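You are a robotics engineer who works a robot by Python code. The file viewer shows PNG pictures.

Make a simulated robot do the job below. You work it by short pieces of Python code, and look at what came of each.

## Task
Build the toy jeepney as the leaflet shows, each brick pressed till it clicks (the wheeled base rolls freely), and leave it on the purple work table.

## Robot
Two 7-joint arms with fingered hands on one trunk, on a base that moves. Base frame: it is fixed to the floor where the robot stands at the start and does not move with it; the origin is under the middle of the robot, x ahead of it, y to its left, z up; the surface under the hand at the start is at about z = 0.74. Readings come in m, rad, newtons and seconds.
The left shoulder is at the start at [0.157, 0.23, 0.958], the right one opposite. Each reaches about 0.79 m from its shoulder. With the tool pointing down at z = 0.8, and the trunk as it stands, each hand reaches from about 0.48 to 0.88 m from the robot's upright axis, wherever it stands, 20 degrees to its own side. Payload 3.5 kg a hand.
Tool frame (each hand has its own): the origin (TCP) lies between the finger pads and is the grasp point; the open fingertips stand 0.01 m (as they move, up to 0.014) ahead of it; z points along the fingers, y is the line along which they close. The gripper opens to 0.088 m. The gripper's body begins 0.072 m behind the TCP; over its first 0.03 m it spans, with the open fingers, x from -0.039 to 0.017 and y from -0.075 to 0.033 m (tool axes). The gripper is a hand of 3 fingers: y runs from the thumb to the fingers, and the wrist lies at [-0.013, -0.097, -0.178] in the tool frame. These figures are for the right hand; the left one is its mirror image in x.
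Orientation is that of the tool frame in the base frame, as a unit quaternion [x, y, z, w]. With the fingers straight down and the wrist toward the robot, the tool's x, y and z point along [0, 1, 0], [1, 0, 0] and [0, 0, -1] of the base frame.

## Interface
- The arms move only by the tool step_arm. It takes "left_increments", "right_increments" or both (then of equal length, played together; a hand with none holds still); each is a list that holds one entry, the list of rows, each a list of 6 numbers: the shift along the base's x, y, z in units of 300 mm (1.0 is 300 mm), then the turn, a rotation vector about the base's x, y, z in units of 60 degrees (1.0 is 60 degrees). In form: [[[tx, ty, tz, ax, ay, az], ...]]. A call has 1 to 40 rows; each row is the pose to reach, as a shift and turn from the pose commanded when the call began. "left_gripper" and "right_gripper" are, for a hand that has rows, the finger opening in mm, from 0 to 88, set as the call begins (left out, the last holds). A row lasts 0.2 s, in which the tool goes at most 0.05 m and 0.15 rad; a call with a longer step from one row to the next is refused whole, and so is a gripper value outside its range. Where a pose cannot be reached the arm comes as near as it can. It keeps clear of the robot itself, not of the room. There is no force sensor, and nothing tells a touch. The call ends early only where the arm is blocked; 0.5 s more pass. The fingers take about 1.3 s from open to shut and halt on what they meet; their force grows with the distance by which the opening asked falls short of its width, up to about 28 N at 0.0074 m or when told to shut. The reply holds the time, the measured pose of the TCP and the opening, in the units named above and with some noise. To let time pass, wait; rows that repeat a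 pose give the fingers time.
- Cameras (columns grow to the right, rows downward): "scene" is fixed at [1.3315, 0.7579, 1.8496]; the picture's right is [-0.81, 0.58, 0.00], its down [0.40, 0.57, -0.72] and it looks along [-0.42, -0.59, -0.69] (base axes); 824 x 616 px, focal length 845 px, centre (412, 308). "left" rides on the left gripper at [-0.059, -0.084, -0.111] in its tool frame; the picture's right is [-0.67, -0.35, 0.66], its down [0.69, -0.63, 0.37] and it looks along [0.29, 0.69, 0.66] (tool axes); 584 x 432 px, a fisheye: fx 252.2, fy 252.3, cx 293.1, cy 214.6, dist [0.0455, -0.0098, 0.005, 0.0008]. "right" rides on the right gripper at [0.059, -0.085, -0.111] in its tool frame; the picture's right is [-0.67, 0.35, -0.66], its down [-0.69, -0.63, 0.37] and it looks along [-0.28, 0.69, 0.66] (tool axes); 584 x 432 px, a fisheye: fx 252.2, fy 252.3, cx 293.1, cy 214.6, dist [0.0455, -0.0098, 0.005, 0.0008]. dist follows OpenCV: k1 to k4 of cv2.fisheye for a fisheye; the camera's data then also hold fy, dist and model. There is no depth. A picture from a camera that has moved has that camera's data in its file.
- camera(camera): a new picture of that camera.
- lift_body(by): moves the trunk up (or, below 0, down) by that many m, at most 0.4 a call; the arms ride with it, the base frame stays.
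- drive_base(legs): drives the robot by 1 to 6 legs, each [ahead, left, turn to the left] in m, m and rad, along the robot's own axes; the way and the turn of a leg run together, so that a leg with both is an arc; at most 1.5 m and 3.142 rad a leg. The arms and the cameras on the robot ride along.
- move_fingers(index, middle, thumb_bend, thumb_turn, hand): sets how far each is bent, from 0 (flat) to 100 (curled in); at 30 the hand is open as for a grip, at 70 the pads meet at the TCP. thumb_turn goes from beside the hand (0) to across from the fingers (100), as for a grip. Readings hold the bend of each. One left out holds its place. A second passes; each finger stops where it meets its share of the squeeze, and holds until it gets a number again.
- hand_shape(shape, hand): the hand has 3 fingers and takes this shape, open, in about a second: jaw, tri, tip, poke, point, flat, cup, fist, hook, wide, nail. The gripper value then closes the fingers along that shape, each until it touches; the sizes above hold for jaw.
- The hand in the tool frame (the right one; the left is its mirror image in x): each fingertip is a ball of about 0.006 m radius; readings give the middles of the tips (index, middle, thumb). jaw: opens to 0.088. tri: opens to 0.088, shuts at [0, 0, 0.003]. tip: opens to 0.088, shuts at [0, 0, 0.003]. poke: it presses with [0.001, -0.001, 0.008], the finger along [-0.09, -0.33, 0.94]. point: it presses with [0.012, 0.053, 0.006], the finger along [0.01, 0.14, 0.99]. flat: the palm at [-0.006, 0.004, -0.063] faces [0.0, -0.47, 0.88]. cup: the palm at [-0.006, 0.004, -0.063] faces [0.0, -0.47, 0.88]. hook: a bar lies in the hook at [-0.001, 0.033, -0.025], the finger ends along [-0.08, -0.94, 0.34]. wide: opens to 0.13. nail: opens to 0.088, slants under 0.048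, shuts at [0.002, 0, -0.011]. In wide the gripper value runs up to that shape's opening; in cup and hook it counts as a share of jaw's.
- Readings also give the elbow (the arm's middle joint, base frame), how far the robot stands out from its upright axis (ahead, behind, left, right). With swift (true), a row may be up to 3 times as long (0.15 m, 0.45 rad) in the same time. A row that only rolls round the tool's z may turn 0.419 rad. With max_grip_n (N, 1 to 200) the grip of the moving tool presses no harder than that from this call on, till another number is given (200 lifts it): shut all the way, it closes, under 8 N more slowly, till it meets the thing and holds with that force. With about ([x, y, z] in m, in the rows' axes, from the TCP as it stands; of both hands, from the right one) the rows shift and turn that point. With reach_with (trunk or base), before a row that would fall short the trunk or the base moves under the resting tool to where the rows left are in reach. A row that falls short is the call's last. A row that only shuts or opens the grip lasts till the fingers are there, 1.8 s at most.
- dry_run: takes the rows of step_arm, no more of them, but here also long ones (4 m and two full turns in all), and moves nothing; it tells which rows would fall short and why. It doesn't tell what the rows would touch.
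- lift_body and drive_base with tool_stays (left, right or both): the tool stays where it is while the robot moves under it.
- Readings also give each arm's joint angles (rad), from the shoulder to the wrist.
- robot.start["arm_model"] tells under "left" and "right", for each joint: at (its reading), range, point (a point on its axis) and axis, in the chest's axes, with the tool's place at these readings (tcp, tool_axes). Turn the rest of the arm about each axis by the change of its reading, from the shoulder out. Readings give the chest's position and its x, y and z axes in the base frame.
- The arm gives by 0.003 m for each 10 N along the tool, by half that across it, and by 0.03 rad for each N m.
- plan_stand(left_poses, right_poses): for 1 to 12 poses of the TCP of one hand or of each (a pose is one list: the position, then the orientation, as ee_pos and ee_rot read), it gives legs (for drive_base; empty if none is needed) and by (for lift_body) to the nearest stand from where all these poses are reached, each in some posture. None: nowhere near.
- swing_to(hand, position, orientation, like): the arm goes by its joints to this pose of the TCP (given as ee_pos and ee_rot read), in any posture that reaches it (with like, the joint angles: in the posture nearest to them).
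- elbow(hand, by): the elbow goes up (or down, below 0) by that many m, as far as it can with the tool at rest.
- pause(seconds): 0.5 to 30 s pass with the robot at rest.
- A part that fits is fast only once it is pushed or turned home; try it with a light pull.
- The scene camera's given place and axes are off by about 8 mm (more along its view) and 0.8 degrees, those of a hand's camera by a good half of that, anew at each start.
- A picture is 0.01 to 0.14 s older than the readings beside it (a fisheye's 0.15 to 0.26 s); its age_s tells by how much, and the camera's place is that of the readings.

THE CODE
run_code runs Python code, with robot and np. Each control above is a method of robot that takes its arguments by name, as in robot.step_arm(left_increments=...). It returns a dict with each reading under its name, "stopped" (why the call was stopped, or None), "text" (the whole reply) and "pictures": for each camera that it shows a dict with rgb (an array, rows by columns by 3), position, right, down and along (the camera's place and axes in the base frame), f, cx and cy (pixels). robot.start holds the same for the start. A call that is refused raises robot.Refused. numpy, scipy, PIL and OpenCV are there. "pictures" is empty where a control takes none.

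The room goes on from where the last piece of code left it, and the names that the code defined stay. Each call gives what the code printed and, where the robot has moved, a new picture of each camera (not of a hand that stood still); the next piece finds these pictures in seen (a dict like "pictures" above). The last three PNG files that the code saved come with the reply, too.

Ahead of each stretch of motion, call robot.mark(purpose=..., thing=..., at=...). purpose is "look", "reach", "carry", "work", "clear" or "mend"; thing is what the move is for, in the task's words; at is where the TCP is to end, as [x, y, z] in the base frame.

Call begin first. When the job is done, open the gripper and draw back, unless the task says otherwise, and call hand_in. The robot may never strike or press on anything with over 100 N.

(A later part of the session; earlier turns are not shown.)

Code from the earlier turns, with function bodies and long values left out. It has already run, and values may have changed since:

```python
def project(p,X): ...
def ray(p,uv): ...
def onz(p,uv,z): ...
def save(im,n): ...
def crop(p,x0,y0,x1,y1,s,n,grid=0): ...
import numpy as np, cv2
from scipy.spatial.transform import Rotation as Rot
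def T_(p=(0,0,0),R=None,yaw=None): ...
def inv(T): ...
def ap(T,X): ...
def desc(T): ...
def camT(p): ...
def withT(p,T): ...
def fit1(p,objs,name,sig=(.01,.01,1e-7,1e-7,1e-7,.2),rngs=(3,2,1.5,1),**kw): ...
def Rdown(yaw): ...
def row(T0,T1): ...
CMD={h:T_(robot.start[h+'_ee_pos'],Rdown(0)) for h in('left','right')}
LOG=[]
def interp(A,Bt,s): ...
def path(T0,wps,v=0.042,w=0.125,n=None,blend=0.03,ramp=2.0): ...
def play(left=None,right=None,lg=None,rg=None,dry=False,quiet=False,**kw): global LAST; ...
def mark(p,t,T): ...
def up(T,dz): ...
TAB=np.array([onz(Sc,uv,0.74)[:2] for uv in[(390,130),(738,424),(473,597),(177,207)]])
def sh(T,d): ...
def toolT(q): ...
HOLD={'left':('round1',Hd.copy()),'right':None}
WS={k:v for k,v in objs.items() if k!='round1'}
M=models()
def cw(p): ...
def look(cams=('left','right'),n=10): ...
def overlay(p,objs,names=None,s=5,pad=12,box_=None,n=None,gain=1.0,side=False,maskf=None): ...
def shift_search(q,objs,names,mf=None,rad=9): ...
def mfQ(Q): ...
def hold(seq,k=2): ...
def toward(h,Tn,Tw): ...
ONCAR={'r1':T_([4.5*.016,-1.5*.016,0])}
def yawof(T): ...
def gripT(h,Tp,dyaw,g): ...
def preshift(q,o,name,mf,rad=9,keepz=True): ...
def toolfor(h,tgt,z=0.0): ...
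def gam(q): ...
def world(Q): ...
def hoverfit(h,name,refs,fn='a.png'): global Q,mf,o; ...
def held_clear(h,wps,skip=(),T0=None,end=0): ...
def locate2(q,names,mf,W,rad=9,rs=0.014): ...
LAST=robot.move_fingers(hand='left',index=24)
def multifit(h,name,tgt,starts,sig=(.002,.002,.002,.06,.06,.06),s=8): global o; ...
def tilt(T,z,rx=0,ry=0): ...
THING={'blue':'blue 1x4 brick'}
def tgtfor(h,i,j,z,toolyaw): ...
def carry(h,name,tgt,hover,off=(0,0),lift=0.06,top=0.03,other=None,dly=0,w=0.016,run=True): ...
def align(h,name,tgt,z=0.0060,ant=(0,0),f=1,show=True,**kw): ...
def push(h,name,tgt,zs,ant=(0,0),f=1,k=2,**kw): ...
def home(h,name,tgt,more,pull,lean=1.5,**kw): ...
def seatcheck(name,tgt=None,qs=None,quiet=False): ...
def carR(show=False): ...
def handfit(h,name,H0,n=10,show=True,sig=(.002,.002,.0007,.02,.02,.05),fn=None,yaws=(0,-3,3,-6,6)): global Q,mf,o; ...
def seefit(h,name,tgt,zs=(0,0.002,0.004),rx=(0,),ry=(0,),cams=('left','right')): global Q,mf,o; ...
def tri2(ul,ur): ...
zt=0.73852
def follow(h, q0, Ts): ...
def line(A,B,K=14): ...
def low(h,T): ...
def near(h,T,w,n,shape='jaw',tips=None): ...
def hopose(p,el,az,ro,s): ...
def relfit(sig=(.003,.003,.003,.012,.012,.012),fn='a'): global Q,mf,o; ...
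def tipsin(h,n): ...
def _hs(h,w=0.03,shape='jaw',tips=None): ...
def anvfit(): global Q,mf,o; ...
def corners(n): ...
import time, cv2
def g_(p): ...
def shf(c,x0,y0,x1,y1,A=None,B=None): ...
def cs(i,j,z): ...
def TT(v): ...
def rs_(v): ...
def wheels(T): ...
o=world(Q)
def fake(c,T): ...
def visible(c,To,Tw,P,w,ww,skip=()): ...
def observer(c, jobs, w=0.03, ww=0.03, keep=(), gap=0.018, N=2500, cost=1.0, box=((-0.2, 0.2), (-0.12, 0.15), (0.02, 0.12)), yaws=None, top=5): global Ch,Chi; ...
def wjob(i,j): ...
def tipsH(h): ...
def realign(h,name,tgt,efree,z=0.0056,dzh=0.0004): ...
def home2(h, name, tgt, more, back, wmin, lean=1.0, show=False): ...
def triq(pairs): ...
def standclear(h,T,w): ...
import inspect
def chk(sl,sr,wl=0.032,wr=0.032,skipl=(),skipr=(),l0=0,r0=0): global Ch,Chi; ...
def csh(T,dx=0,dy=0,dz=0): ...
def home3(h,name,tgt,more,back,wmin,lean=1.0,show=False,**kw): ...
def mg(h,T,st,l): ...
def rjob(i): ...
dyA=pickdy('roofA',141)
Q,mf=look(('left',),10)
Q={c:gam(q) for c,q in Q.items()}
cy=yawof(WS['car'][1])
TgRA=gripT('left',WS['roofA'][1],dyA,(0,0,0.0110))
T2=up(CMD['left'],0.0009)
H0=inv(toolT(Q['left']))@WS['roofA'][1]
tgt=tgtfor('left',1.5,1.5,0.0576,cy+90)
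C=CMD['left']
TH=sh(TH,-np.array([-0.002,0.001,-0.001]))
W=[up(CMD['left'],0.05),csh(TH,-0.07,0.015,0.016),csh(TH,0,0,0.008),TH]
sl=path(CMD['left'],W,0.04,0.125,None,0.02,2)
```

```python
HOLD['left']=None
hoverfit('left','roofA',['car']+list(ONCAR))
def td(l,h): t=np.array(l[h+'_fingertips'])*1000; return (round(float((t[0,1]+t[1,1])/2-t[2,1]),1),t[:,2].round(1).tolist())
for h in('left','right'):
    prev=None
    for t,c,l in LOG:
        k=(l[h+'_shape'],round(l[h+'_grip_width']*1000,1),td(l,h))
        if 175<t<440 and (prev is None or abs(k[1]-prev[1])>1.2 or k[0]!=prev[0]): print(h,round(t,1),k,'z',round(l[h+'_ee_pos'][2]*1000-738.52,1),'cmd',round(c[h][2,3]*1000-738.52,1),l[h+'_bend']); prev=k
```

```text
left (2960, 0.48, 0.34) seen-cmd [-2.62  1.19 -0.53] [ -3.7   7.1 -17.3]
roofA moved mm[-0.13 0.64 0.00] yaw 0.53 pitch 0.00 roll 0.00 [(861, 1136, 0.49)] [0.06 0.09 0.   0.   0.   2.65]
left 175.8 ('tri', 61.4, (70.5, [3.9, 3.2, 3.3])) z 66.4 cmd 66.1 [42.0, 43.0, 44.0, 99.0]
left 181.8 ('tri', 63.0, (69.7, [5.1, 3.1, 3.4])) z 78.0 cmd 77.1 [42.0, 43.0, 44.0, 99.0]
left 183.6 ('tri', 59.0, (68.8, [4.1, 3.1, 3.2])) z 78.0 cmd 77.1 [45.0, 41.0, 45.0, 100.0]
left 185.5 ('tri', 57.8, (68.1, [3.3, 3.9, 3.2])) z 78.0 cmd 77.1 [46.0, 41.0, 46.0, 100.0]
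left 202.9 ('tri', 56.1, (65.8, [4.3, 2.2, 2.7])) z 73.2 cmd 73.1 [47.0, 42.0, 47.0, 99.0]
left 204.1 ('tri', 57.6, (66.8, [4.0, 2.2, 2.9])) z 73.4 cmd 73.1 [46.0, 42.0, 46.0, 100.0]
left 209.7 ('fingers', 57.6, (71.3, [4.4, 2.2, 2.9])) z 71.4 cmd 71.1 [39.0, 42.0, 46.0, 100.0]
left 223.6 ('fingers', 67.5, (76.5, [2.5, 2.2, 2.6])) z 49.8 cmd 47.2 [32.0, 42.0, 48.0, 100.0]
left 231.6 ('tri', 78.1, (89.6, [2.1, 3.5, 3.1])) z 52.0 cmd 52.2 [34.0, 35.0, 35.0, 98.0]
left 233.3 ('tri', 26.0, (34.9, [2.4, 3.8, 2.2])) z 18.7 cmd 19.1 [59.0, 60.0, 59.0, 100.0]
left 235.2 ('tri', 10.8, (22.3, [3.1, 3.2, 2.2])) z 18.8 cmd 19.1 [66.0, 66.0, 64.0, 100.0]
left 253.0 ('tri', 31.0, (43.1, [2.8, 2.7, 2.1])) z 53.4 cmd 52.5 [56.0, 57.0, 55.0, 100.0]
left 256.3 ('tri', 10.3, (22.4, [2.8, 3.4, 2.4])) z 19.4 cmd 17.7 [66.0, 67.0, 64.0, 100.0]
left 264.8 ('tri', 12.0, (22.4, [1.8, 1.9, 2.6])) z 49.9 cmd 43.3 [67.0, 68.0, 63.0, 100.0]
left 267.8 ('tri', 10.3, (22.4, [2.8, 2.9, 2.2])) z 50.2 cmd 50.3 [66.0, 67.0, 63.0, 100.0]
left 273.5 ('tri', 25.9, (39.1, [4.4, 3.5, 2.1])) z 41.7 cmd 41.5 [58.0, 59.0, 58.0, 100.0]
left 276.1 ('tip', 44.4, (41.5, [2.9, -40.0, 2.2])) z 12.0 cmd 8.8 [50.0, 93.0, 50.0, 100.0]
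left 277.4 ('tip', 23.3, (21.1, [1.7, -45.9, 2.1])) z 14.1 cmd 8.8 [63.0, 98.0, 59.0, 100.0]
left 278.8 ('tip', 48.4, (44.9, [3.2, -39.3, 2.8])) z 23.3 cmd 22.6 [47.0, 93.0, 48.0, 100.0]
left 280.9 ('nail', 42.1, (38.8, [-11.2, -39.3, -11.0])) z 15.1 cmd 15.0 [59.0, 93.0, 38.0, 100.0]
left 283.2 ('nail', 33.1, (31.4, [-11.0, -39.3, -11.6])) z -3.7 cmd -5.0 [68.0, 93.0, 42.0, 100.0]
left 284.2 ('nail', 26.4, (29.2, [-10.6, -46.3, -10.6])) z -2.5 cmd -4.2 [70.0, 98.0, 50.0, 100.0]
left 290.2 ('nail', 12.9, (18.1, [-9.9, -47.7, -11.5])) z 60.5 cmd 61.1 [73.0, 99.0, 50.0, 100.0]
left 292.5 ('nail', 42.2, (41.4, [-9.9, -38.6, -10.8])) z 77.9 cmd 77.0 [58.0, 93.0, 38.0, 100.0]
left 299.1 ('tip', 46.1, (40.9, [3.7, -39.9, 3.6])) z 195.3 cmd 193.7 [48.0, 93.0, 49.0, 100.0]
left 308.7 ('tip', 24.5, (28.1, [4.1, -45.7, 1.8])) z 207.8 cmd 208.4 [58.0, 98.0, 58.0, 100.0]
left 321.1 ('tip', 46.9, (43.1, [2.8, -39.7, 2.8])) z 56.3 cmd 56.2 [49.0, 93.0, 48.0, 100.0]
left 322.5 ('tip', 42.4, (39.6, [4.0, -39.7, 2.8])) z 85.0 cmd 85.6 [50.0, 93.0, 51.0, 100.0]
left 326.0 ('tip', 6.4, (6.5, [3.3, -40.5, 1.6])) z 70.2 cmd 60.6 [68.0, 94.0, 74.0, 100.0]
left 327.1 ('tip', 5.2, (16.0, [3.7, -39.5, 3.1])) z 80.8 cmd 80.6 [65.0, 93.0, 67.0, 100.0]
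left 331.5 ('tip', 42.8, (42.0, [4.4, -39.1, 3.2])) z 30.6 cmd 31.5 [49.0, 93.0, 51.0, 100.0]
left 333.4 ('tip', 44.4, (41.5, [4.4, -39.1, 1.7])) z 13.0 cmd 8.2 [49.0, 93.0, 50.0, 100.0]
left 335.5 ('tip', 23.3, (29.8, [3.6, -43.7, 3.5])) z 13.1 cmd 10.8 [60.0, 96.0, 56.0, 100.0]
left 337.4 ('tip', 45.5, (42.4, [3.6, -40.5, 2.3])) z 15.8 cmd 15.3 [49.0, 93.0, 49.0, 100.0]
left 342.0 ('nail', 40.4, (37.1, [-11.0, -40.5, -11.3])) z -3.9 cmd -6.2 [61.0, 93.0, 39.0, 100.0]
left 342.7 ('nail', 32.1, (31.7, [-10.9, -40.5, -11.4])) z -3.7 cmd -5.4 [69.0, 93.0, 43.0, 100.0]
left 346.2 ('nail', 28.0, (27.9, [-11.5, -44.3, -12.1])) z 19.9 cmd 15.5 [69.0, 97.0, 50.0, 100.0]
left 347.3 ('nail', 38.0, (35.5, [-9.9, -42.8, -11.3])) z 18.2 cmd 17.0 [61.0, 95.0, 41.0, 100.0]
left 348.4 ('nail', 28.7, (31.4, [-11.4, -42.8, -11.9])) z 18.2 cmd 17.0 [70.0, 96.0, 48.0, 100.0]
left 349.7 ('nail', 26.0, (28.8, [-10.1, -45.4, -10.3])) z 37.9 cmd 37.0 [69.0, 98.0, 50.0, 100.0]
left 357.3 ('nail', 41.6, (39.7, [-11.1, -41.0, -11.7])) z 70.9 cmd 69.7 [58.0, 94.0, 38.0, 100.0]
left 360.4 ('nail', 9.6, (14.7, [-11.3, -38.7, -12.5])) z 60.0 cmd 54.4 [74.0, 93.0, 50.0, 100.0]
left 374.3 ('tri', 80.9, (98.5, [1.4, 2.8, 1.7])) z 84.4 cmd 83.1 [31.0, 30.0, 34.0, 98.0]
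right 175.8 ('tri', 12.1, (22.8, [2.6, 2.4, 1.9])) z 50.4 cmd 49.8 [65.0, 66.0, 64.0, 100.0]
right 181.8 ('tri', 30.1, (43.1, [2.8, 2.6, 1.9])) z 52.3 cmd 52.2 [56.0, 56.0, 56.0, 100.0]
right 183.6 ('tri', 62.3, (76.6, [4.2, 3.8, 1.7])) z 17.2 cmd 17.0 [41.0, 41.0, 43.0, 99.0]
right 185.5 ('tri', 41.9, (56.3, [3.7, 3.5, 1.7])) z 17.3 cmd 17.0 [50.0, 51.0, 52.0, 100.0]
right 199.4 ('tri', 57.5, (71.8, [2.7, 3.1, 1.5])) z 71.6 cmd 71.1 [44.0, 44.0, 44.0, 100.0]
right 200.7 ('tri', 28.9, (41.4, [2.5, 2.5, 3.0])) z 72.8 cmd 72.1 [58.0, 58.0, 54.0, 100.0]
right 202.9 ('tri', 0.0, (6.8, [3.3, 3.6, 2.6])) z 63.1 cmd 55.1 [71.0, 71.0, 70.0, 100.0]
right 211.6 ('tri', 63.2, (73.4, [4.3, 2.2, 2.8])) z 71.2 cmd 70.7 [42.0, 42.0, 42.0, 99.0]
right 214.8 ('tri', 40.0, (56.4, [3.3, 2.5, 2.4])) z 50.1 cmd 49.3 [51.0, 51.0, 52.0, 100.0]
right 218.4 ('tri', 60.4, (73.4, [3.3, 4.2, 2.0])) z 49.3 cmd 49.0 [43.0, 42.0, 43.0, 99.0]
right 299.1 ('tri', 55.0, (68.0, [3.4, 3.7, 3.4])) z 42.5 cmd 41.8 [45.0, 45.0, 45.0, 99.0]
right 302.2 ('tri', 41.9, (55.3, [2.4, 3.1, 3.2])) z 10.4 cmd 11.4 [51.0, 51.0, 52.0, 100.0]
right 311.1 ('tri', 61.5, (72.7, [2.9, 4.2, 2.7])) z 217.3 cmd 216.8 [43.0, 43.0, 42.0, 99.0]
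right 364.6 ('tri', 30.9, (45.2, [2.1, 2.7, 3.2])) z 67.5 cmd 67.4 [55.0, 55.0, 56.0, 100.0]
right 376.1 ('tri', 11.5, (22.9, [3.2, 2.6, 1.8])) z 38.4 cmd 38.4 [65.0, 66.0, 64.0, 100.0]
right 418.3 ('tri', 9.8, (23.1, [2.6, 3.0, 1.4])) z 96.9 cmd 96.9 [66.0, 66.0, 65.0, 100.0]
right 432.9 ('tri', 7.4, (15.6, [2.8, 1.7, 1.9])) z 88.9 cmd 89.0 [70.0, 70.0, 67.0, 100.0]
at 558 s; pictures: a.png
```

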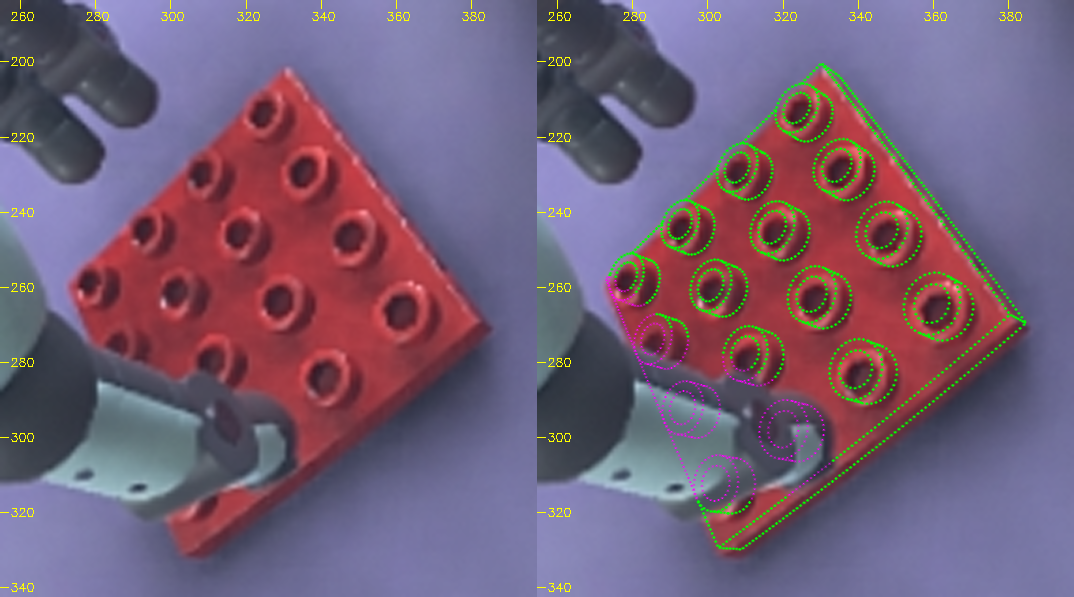

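```python
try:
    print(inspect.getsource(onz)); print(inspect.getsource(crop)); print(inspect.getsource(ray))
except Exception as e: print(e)
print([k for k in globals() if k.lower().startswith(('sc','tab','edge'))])
Qs,mfs=look(('scene',),5); qs=Qs['scene']; print(qs.keys())
from PIL import Image
im=Image.fromarray(np.clip(qs['rgb'],0,255).astype('uint8')); im.crop((280,330,760,616)).resize((1440,858),Image.LANCZOS).save('a.png')
```

```text
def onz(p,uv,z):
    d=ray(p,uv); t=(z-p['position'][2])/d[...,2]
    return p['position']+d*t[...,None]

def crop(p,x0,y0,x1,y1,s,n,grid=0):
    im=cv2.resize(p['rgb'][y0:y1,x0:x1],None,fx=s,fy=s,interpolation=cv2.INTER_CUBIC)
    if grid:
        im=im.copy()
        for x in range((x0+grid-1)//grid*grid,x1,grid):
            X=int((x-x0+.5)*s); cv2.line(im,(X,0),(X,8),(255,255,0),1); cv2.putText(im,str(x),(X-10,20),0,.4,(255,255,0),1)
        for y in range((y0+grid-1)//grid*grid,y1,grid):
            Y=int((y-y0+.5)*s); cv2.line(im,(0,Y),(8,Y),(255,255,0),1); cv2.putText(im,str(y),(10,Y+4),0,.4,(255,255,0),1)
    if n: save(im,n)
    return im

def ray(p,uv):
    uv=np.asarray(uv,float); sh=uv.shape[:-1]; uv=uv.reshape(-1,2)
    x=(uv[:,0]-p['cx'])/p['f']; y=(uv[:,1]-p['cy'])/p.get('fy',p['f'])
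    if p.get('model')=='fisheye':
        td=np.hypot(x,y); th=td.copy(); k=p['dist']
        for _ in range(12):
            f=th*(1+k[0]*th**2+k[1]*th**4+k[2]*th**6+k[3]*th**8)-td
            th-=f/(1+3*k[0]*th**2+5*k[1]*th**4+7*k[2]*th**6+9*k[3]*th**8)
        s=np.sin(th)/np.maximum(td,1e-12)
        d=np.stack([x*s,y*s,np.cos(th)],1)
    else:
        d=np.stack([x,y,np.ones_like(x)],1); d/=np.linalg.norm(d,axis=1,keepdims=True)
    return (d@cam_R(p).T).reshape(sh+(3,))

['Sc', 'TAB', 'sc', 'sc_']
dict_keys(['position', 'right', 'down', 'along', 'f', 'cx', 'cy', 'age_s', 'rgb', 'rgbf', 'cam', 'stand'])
at 558 s; pictures: a.png
```

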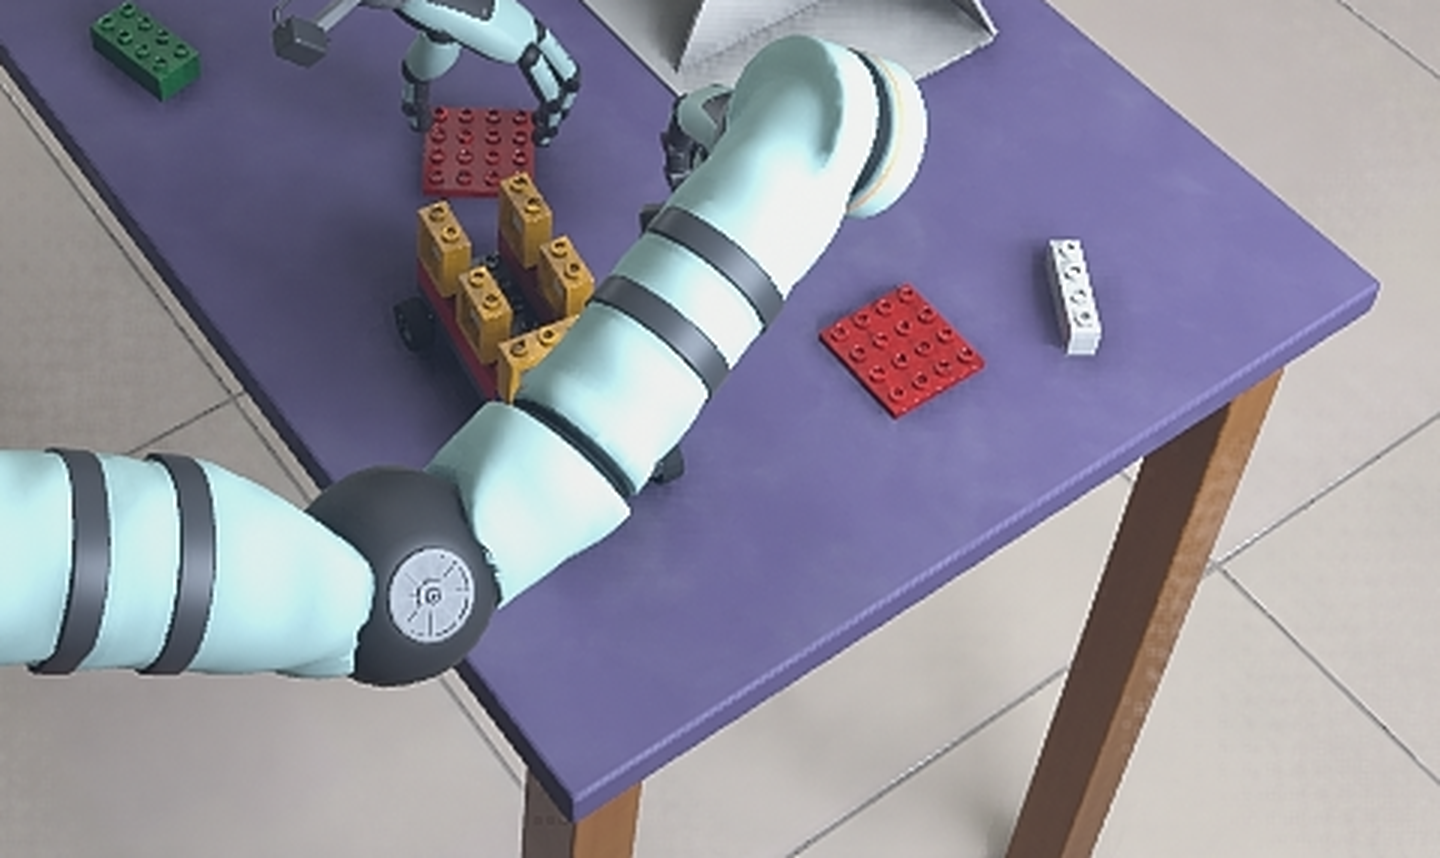

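```python
print(TAB)
def prof(q,A,B,nrm,ts,z=zt,n=60):
    P=np.linspace(A,B,n); out=[]
    im=np.asarray(q['rgbf'] if 'rgbf' in q else q['rgb'],np.float32)
    for t in ts:
        uv=project(q,np.c_[P+np.array(nrm)*t,np.full(n,z)]).astype(np.float32)
        out.append(cv2.remap(im,uv[:,0:1],uv[:,1:2],cv2.INTER_LINEAR).reshape(n,3).mean(0))
    return np.array(out)
def ortho(q,x0,x1,y0,y1,s=4000,z=zt,fn='a.png',lines=()):
    X,Y=np.meshgrid(np.arange(x0,x1,1/s),np.arange(y1,y0,-1/s)); uv=project(q,np.c_[X.ravel(),Y.ravel(),np.full(X.size,z)]).astype(np.float32).reshape(X.shape+(2,))
    im=np.clip(cv2.remap(np.asarray(q['rgb'],np.float32),uv[...,0],uv[...,1],cv2.INTER_CUBIC),0,255).astype('uint8')
    for x in np.arange(np.ceil(x0*100),x1*100): k=int((x/100-x0)*s); cv2.line(im,(k,0),(k,8),(255,255,0),1); cv2.putText(im,'%d'%(x*10),(k-12,20),0,.35,(255,255,0),1)
    for y in np.arange(np.ceil(y0*100),y1*100): k=int((y1-y/100)*s); cv2.line(im,(0,k),(8,k),(255,255,0),1); cv2.putText(im,'%d'%(y*10),(10,k+4),0,.35,(255,255,0),1)
    for L in lines:
        for p in np.linspace(L[0],L[1],40): cv2.circle(im,(int((p[0]-x0)*s),int((y1-p[1])*s)),1,(0,255,0),-1)
    save(im,fn)
ts=np.arange(-0.012,0.0121,0.001)
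for y0,y1 in((-0.2,-0.12),(-0.06,0.02),(0.03,0.09),(0.29,0.33)):
    print('near',y0,y1,prof(qs,[0.9,y0],[0.9,y1],[1,0],ts)[:,2].round().astype(int).tolist())
for x0,x1 in((0.42,0.48),(0.58,0.66),(0.78,0.86)):
    print('side',x0,x1,prof(qs,[x0,0.358],[x1,0.358],[0,1],ts)[:,2].round().astype(int).tolist())
ortho(qs,0.56,0.94,0.19,0.40,fn='a.png'); ortho(qs,0.66,0.94,-0.12,0.12,fn='b.png')
```

```text
[[ 0.3151854  -0.71879075]
 [ 0.37098724  0.37263781]
 [ 0.92330352  0.3497552 ]
 [ 0.87053149 -0.74009217]]
near -0.2 -0.12 [119, 119, 119, 119, 119, 119, 119, 119, 118, 117, 114, 108, 97, 86, 77, 71, 69, 67, 64, 68, 85, 110, 134, 149, 152]
near -0.06 0.02 [111, 111, 112, 112, 112, 112, 112, 112, 112, 112, 112, 112, 112, 111, 111, 110, 109, 105, 98, 89, 80, 73, 69, 66, 64]
near 0.03 0.09 [109, 109, 109, 109, 110, 110, 110, 111, 111, 112, 112, 112, 112, 112, 112, 112, 112, 112, 112, 112, 111, 107, 99, 88, 79]
near 0.29 0.33 [157, 157, 157, 157, 157, 157, 157, 157, 157, 157, 157, 157, 157, 157, 157, 157, 157, 157, 157, 157, 157, 157, 157, 157, 157]
side 0.42 0.48 [178, 178, 178, 178, 178, 178, 178, 178, 178, 178, 179, 179, 179, 179, 179, 179, 179, 179, 179, 179, 180, 184, 192, 199, 200]
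side 0.58 0.66 [176, 176, 176, 176, 176, 176, 177, 177, 177, 177, 177, 177, 178, 183, 189, 194, 193, 186, 176, 168, 163, 160, 157, 153, 155]
side 0.78 0.86 [159, 159, 159, 162, 169, 178, 182, 178, 168, 157, 151, 148, 146, 143, 141, 149, 163, 175, 185, 185, 181, 180, 180, 180, 180]
at 558 s; pictures: a.png, b.png
```

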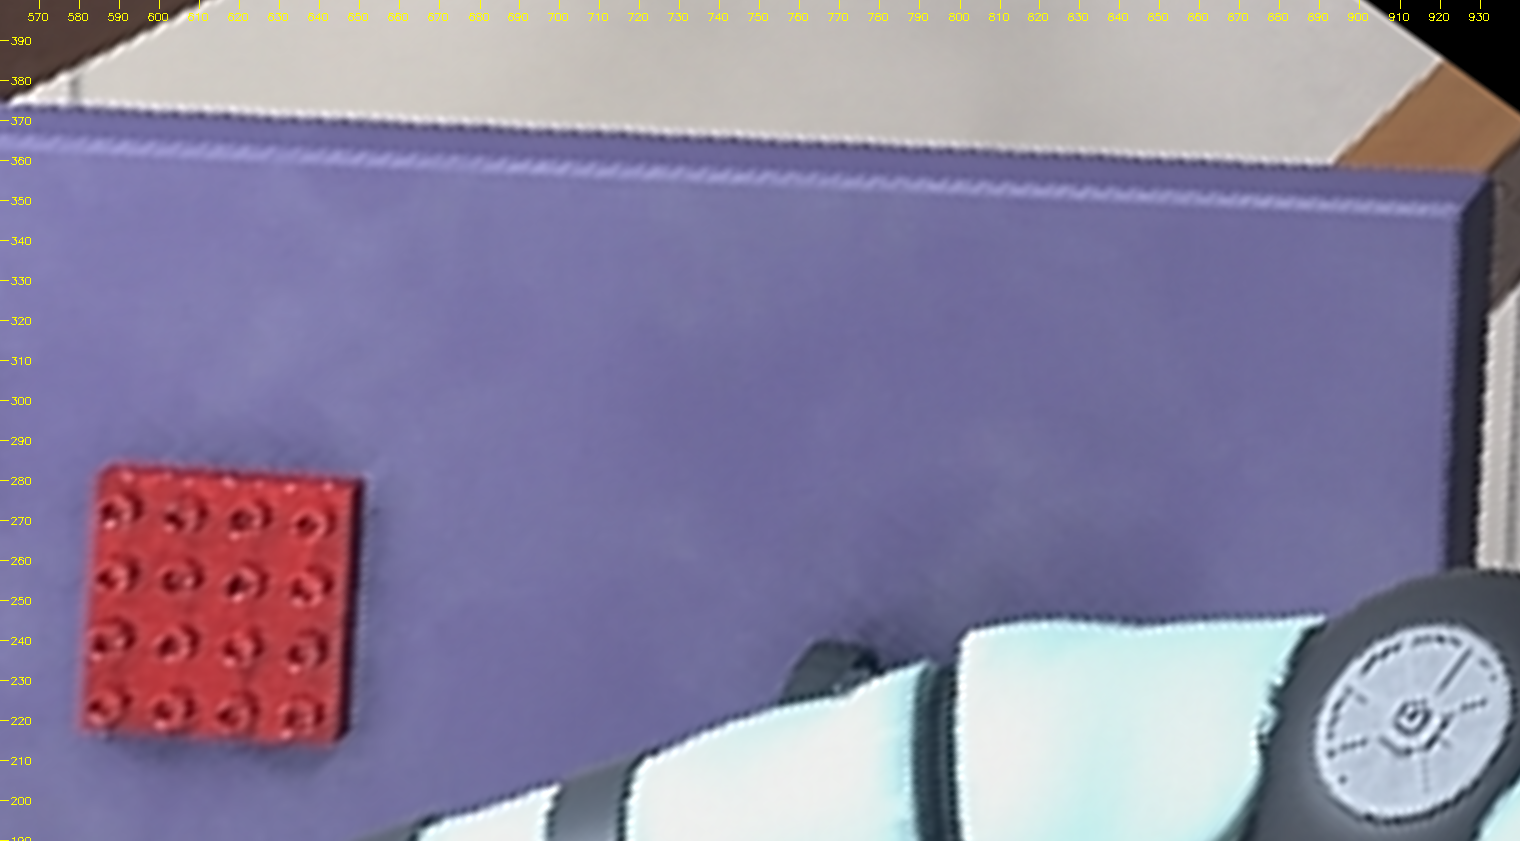

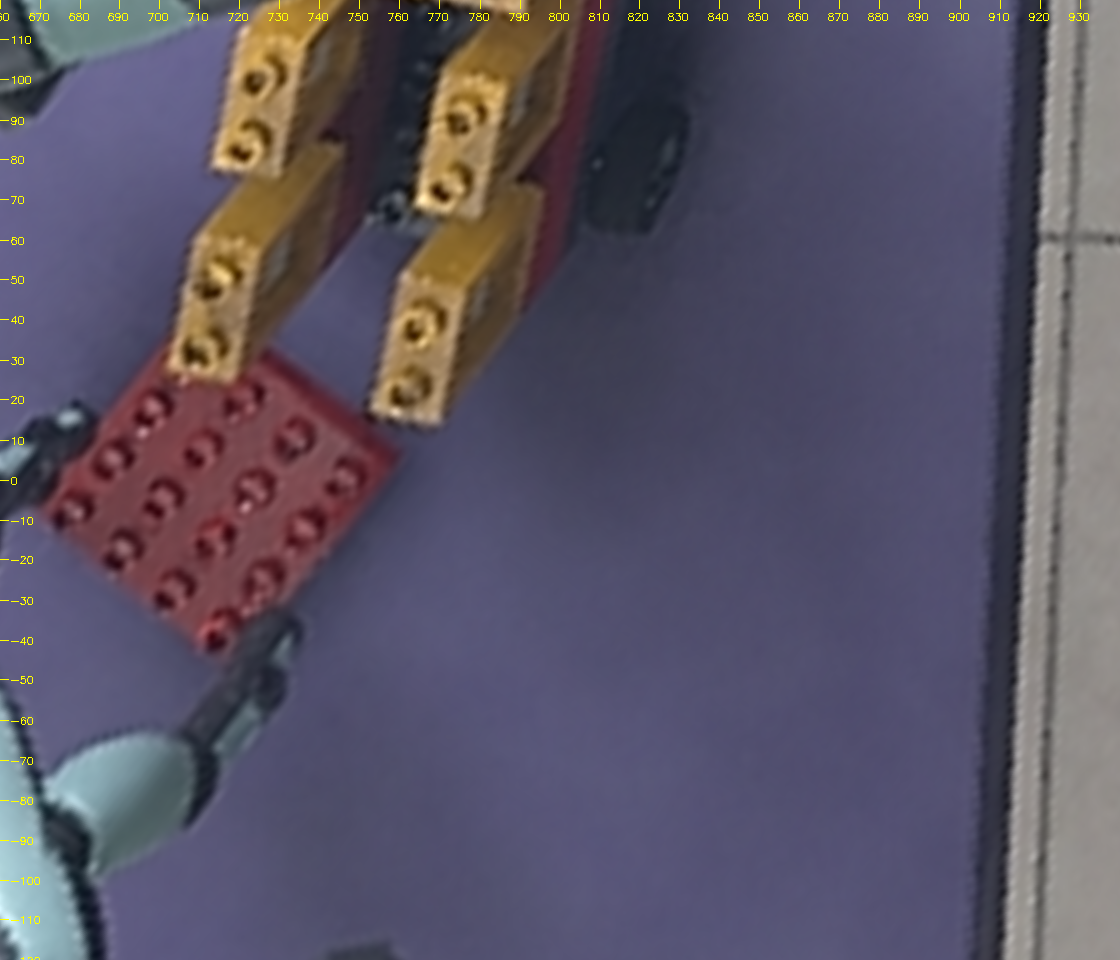

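```python
def platefit(h,name,refs,fn='a.png',show=True):
    # camera from the other things, then the plate on the table from several starts
    global Q,mf,o
    Q,mf=look((h,),10); Q={c:gam(q) for c,q in Q.items()}; W=world(Q)
    if refs: Q[h]=locate2(Q[h],list(refs),mf,W,rs=0.005); print(h,Q[h]['fit'],'seen-cmd',((toolT(Q[h])[:3,3]-CMD[h][:3,3])*1000).round(2),(Rot.from_matrix(toolT(Q[h])[:3,:3]@CMD[h][:3,:3].T).as_rotvec()*1000).round(1))
    mf=mfQ(Q); best=None
    for y in(0,-2,2):
        oo=world(Q); oo[name]=(WS[name][0],WS[name][1]@T_([0,0,0],yaw=y)); z0=oo[name][1][2,3]; preshift(Q[h],oo,name,mf,rad=7)
        d=oo[name][1][:3,3]-Q[h]['position']; T=oo[name][1].copy(); T[:3,3]=Q[h]['position']+d*(z0-Q[h]['position'][2])/d[2]; oo[name]=(oo[name][0],T)
        b,st=fit1([Q[h]],oo,name,sig=(.003,.003,.001,.01,.01,.05),rngs=(3,2,1.5,1,1),maskf=mf); sc=shift_search(Q[h],oo,[name],mf,0)[3]
        if best is None or sc>best[0]: best=(sc,oo,st)
    o=best[1]; print(name,'moved',desc(inv(WS[name][1])@o[name][1]),round(best[0],2),best[2]); print('  in tool',desc(inv(toolT(Q[h]))@o[name][1]))
    T=o[name][1]; WS[name]=(o[name][0],T_([T[0,3],T[1,3],zt],yaw=yawof(T)))
    if show:
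        d=M[o[name][0]]['dim']; uv=project(Q[h],ap(o[name][1],[[x*d[0]/2,y*d[1]/2,z*(d[2]+.004)] for x in(-1,1) for y in(-1,1) for z in(0,1)]))
        bx=np.r_[uv.min(0)-14,uv.max(0)+14]; overlay(Q[h],o,[name],s=min(6,700/(bx[2]-bx[0]),600/(bx[3]-bx[1])),box_=bx,n=fn,maskf=mf,side=True)
platefit('left','roofA',['car']+list(ONCAR))
EY=-2.75
def edgeT(y,inside,yaw): return T_([0.9055+0.048*(y+0.02)-inside,y,zt],yaw=yaw)
PA0=WS['roofA'][1]; PA1=edgeT(-0.025,0.02,EY-180)
Tg=gripT('left',PA0,dyA,(0,0,0.0107))@T_([0.010,0.0009,0]); H=inv(Tg)@PA0; print(desc(H))
Pm=T_([0.775,-0.027,zt],yaw=-150)
W=[P@inv(H) for P in(Pm,PA1)]
sl=path(Tg,W,0.022,0.1,None,0.05,2); chk([interp(CMD['left'],Tg,1)]+sl,[CMD['right']],wl=0.062,skipl=('roofA',))
print(mg('left',W[-1]@T_([-0.045,0,0.004]),(1.299,-0.097,167),0.07))
HOLD['left']=('roofA',H); print(held_clear('left',W,T0=Tg)); HOLD['left']=None
```

```text
left (2030, 0.26, 0.45) seen-cmd [-1.99  1.3  -2.16] [  4.1  -1.3 -13.5]
roofA moved mm[-0.65 2.16 -1.27] yaw 0.55 pitch -0.22 roll -0.11 0.42 [(1100, 1149, 0.28)]
  in tool mm[0.60 -1.40 31.03] yaw -1.23 pitch 0.53 roll -179.69
mm[-9.60 0.40 10.70] yaw 0.00 pitch 0.00 roll 180.00
rows 13 hand gap 81 at 0
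left obj ((48, 'car'), 9) stand 80 ik err [0.] margin 0.42 [ 1.8  0.9 -1.8  2.1  1.4 -0.5  0.4] elbow z 1.03
right obj ((64, 'winC'), 0) stand 131 ik err [0.] margin 0.91 [ 1.3  0.5 -0.4  1.   1.8 -1.8 -0.4] elbow z 0.92
-  0.28 [ 2.2  0.8 -2.2  2.2  0.4 -0.3  1.5] z1.14
[('car', np.float64(52.2)), ('red1', np.float64(57.9)), ('red2', np.float64(64.1)), ('winA', np.float64(68.4))]
at 558 s; pictures: a.png
```

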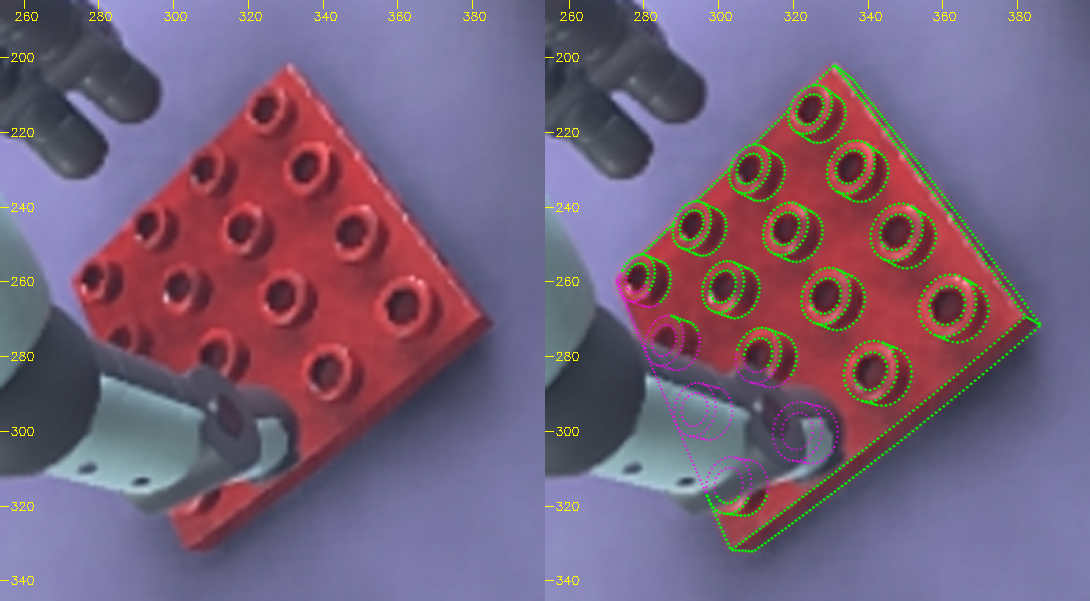

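```python
Tn=toolT(Q['left']); Hs=T_([-0.0096,0.0004,0.0107],np.diag([1.,-1,-1]))
Pn=o['roofA'][1].copy(); Pn[:3,:3]=PA0[:3,:3]; Tc=toward('left',Tn,Pn@inv(Hs)); print(desc(inv(CMD['left'])@Tc))
for yy in(-0.025,0.0):
    PA1=edgeT(yy,0.02,EY-180); Pm=T_([0.78,-0.02,zt],yaw=-152)
    W=[P@inv(Hs) for P in(Pm,PA1)]; Te=W[-1]@T_([-0.043,0,0.003])
    sl=[up(Tc,0.012),Tc]+path(Tc,W,0.022,0.1,None,0.05,2)+[interp(W[-1],Te,.5),Te]; chk(sl,[CMD['right']],wl=0.07,skipl=('roofA',))
    r=robot.dry_run(left_increments=[[[float(x) for x in row(CMD['left'],T)] for T in sl]]); print(r['text'])
    qq,e,el=follow('left',np.array(LAST['left_joint angles']),np.array([sl])); print(qq[0].round(1)[::2])
```

```text
mm[10.07 -1.76 20.32] yaw -1.23 pitch 0.31 roll 0.42
rows 16 hand gap 77 at 0
left obj ((43, 'car'), 10) stand 79 ik err [0.] margin 0.28 [ 1.7  0.9 -1.7  2.2  1.1 -0.7  0.7] elbow z 1.04
right obj ((64, 'winC'), 0) stand 131 ik err [0.] margin 0.91 [ 1.3  0.5 -0.4  1.   1.8 -1.8 -0.4] elbow z 0.92
every row is in reach
left fingertips at the last pose, as now bent (base frame): [[0.925, 0.008, 0.744], [0.911, 0.009, 0.744], [0.915, -0.061, 0.744]]
[[ 1.8  0.8 -1.6  1.7  1.2 -1.   1.5]
 [ 1.7  0.8 -1.6  1.7  1.2 -1.   1.4]
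 [ 1.7  0.9 -1.7  1.8  1.1 -0.9  1.3]
 [ 1.7  0.9 -1.7  1.9  1.2 -0.8  1.1]
 [ 1.8  1.  -1.7  2.   1.2 -0.7  0.9]
 [ 1.8  1.  -1.8  2.   1.3 -0.6  0.7]
 [ 1.8  1.  -1.8  2.1  1.3 -0.5  0.5]
 [ 1.8  0.9 -1.8  2.2  1.2 -0.6  0.6]]
rows 16 hand gap 77 at 0
left obj ((27, 'car'), 11) stand 79 ik err [0.] margin 0.34 [ 1.8  0.9 -1.7  2.2  1.1 -0.7  0.8] elbow z 1.04
right obj ((64, 'winC'), 0) stand 131 ik err [0.] margin 0.91 [ 1.3  0.5 -0.4  1.   1.8 -1.8 -0.4] elbow z 0.92
every row is in reach
left fingertips at the last pose, as now bent (base frame): [[0.927, 0.033, 0.744], [0.913, 0.034, 0.744], [0.916, -0.036, 0.744]]
[[ 1.8  0.8 -1.6  1.7  1.2 -1.   1.5]
 [ 1.7  0.8 -1.6  1.7  1.2 -1.   1.4]
 [ 1.7  0.9 -1.7  1.8  1.1 -0.9  1.3]
 [ 1.7  0.9 -1.7  1.9  1.2 -0.8  1.1]
 [ 1.8  0.9 -1.7  2.   1.2 -0.7  0.9]
 [ 1.8  0.9 -1.7  2.   1.3 -0.6  0.7]
 [ 1.8  0.9 -1.8  2.   1.3 -0.5  0.5]
 [ 1.8  0.9 -1.8  2.1  1.2 -0.6  0.6]]
at 558 s; pictures: scene
```

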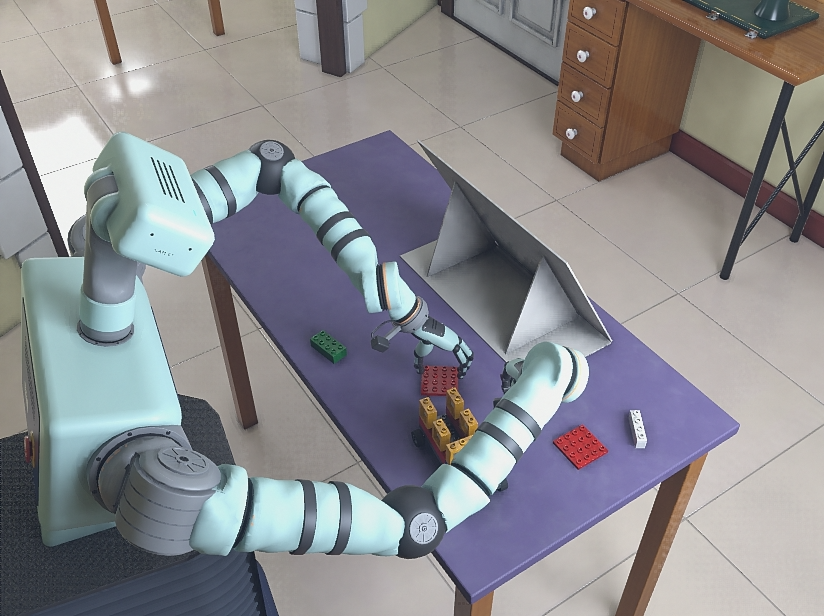

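```python
Tc=T_([Tc[0,3],Tc[1,3],0.7498],Rdown(yawof(Tc)-90)); PA1=edgeT(-0.012,0.02,EY-180)
mark('mend',THING['roofA'],Tc)
C=CMD['left']; r=play(left=[up(interp(C,Tc,0.4),0.007),up(Tc,0.015),up(Tc,0.007),up(Tc,0.002),Tc],lg=74)
r=play(left=[Tc]*3,lg=60,max_grip_n=4)
handfit('left','roofA',Hs,sig=(.002,.002,.001,.02,.02,.03),yaws=(0,-2,2)); print(tipsH('left'))
```

```text
t=559.8 stopped: None
  left [0.7102, -0.0033, 0.7495] err mm [-2.1  2.7 -0.3] rot mrad [ 4. -3. -5.] w 0.0734 tips [[-7.1, 42.8, 3.1], [7.6, 43.0, 2.2], [-0.2, -43.8, 2.1]]
t=561.5 stopped: None
  left [0.7112, -0.0037, 0.7508] err mm [-1.1  2.3  1. ] rot mrad [ 4. -3. -5.] w 0.0582 tips [[-7.7, 35.2, 3.3], [7.4, 35.4, 3.1], [-0.3, -37.0, 2.3]]
left roofA in hand mm[-9.57 -0.60 11.41] yaw 0.28 pitch 0.33 roll 179.90 0.41 [(1258, 1331, 0.33)] [0.1  0.2  0.23 3.76 3.75 1.94]
[[  2.1 -35.8   8. ]
 [ 17.2 -35.9   8.1]
 [  9.1  36.4   9.1]]
at 561 s; pictures: scene, left, c.png
```

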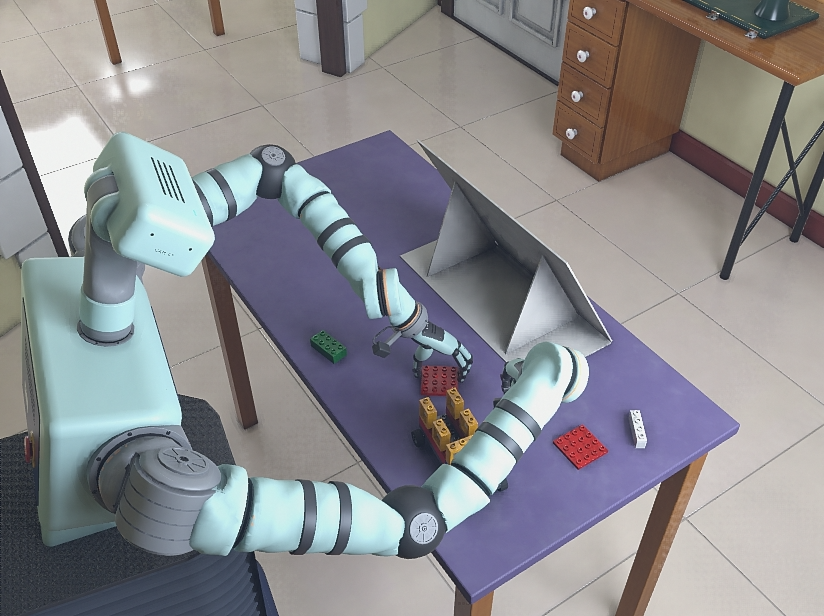

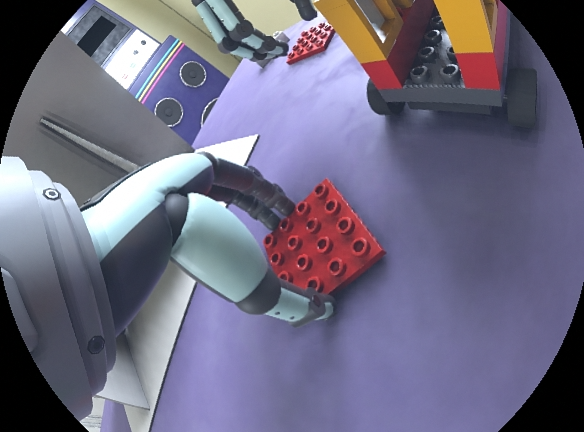

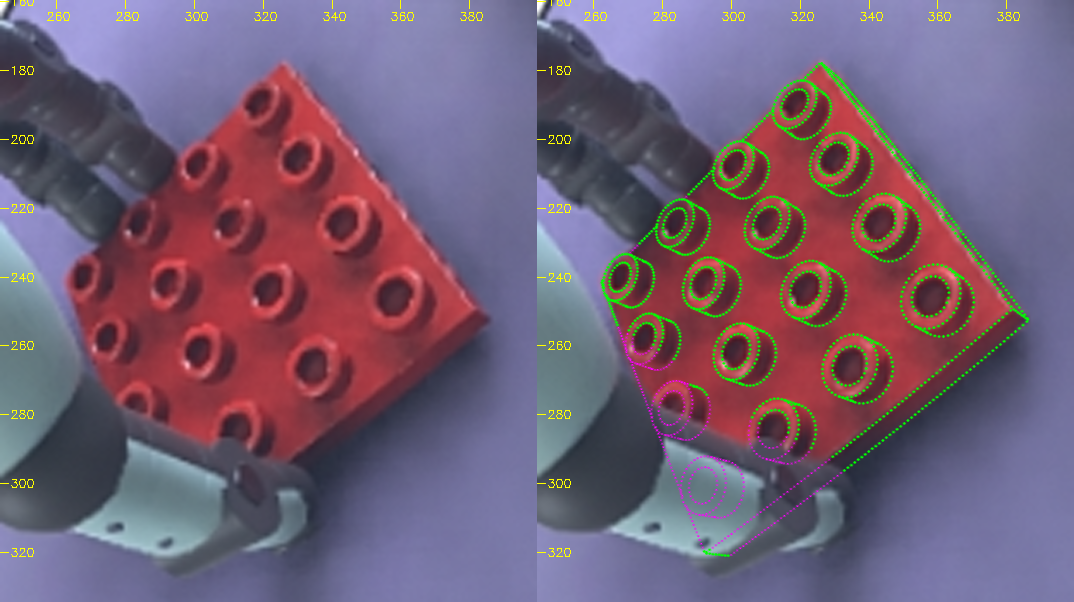

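```python
H=HOLD['left'][1]; off=np.array([-0.002,0.0015,0])
def toolflat(P,z):
    T=P@inv(T_([H[0,3],H[1,3],0.0107],np.diag([1.,-1,-1]))); T[:3,3]-=off; T[2,3]=z; return T
W=[toolflat(T_([0.78,-0.025,zt],yaw=-152),0.7494),toolflat(PA1,0.7494)]
sl=[up(CMD['left'],-0.0003)]+path(up(CMD['left'],-0.0003),W,0.02,0.1,None,0.05,2)
mark('carry',THING['roofA'],W[-1])
r=play(left=hold(sl,1),lg=56.5,max_grip_n=4)
handfit('left','roofA',H,sig=(.004,.002,.001,.02,.02,.04),yaws=(0,-2,2)); print(tipsH('left'))
```

```text
t=564.6 stopped: None
  left [0.876, -0.0119, 0.7523] err mm [-2.4  0.5  2.9] rot mrad [-4.  2. -2.] w 0.0583 tips [[-8.1, 33.7, 2.6], [6.7, 35.2, 2.1], [-0.1, -36.0, 3.2]]
left roofA in hand mm[-8.07 -1.31 12.46] yaw 1.34 pitch -0.05 roll 179.45 0.41 [(1233, 1275, 0.35)] [0.1  0.2  0.23 4.08 4.   2.13]
[[  0.8 -35.1   9.5]
 [ 15.6 -36.2  10. ]
 [  7.1  34.8   9.6]]
at 565 s; pictures: scene, left, c.png
```

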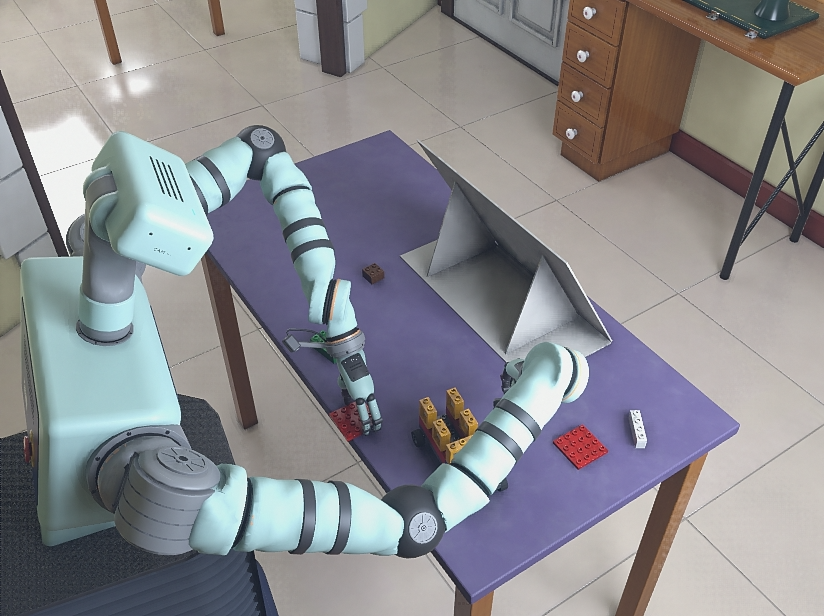

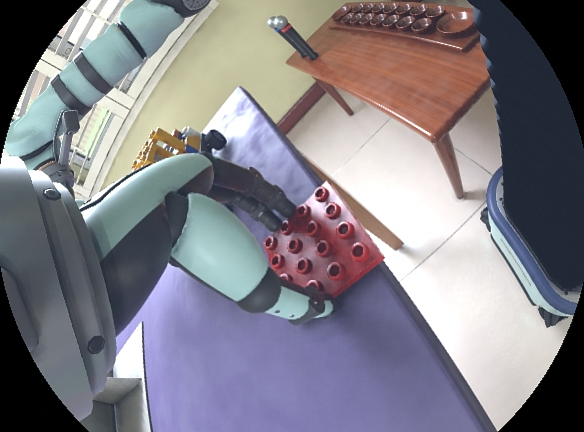

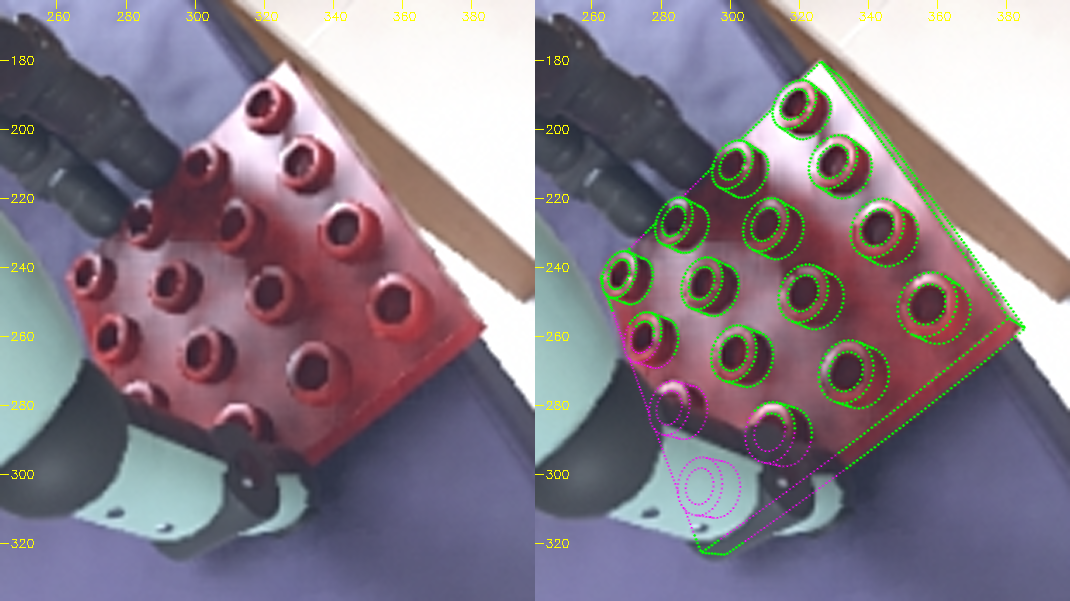

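```python
def edgeview(h,name,fn='a.png',R=(-0.05,0.05,-0.09,0.09)):
    # picture of the table plane in the plate's frame
    P=o[name][1]; q=withT(Q[h],T_([0,0,zt])@inv(P)@camT(Q[h])); ortho(q,*R,s=6000,fn=fn); return q
print(desc(o['roofA'][1]),desc(toolT(Q['left'])))
q=edgeview('left','roofA')
ts=np.arange(-0.034,-0.008,0.0005)
for y0,y1 in((0.036,0.05),(0.055,0.075),(-0.07,-0.05)):
    p=prof(q,[0,y0],[0,y1],[1,0],ts); print(y0,y1,[(round(t*1000,1),int(v)) for t,v in zip(ts,p[:,2])][::2])
Qs,mfs=look(('scene',),5); ortho(Qs['scene'],0.83,0.94,-0.08,0.06,s=6000,fn='b.png')
```

```text
mm[886.73 -15.60 739.38] yaw 175.70 pitch -0.10 roll -0.29 mm[878.78 -13.82 751.86] yaw 177.04 pitch -0.16 roll -179.74
0.036 0.05 [(np.float64(-34.0), 318), (np.float64(-33.0), 317), (np.float64(-32.0), 317), (np.float64(-31.0), 317), (np.float64(-30.0), 192), (np.float64(-29.0), 169), (np.float64(-28.0), 171), (np.float64(-27.0), 165), (np.float64(-26.0), 168), (np.float64(-25.0), 183), (np.float64(-24.0), 190), (np.float64(-23.0), 197), (np.float64(-22.0), 198), (np.float64(-21.0), 197), (np.float64(-20.0), 197), (np.float64(-19.0), 197), (np.float64(-18.0), 196), (np.float64(-17.0), 196), (np.float64(-16.0), 195), (np.float64(-15.0), 195), (np.float64(-14.0), 195), (np.float64(-13.0), 195), (np.float64(-12.0), 195), (np.float64(-11.0), 194), (np.float64(-10.0), 193), (np.float64(-9.0), 191)]
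0.055 0.075 [(np.float64(-34.0), 318), (np.float64(-33.0), 318), (np.float64(-32.0), 318), (np.float64(-31.0), 275), (np.float64(-30.0), 161), (np.float64(-29.0), 168), (np.float64(-28.0), 168), (np.float64(-27.0), 166), (np.float64(-26.0), 185), (np.float64(-25.0), 195), (np.float64(-24.0), 210), (np.float64(-23.0), 215), (np.float64(-22.0), 214), (np.float64(-21.0), 212), (np.float64(-20.0), 210), (np.float64(-19.0), 209), (np.float64(-18.0), 207), (np.float64(-17.0), 206), (np.float64(-16.0), 205), (np.float64(-15.0), 204), (np.float64(-14.0), 203), (np.float64(-13.0), 202), (np.float64(-12.0), 201), (np.float64(-11.0), 199), (np.float64(-10.0), 198), (np.float64(-9.0), 197)]
-0.07 -0.05 [(np.float64(-34.0), 291), (np.float64(-33.0), 287), (np.float64(-32.0), 271), (np.float64(-31.0), 234), (np.float64(-30.0), 188), (np.float64(-29.0), 157), (np.float64(-28.0), 149), (np.float64(-27.0), 153), (np.float64(-26.0), 161), (np.float64(-25.0), 164), (np.float64(-24.0), 166), (np.float64(-23.0), 190), (np.float64(-22.0), 214), (np.float64(-21.0), 246), (np.float64(-20.0), 266), (np.float64(-19.0), 266), (np.float64(-18.0), 264), (np.float64(-17.0), 262), (np.float64(-16.0), 261), (np.float64(-15.0), 258), (np.float64(-14.0), 255), (np.float64(-13.0), 253), (np.float64(-12.0), 250), (np.float64(-11.0), 247), (np.float64(-10.0), 243), (np.float64(-9.0), 241)]
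at 565 s; pictures: a.png, b.png
```

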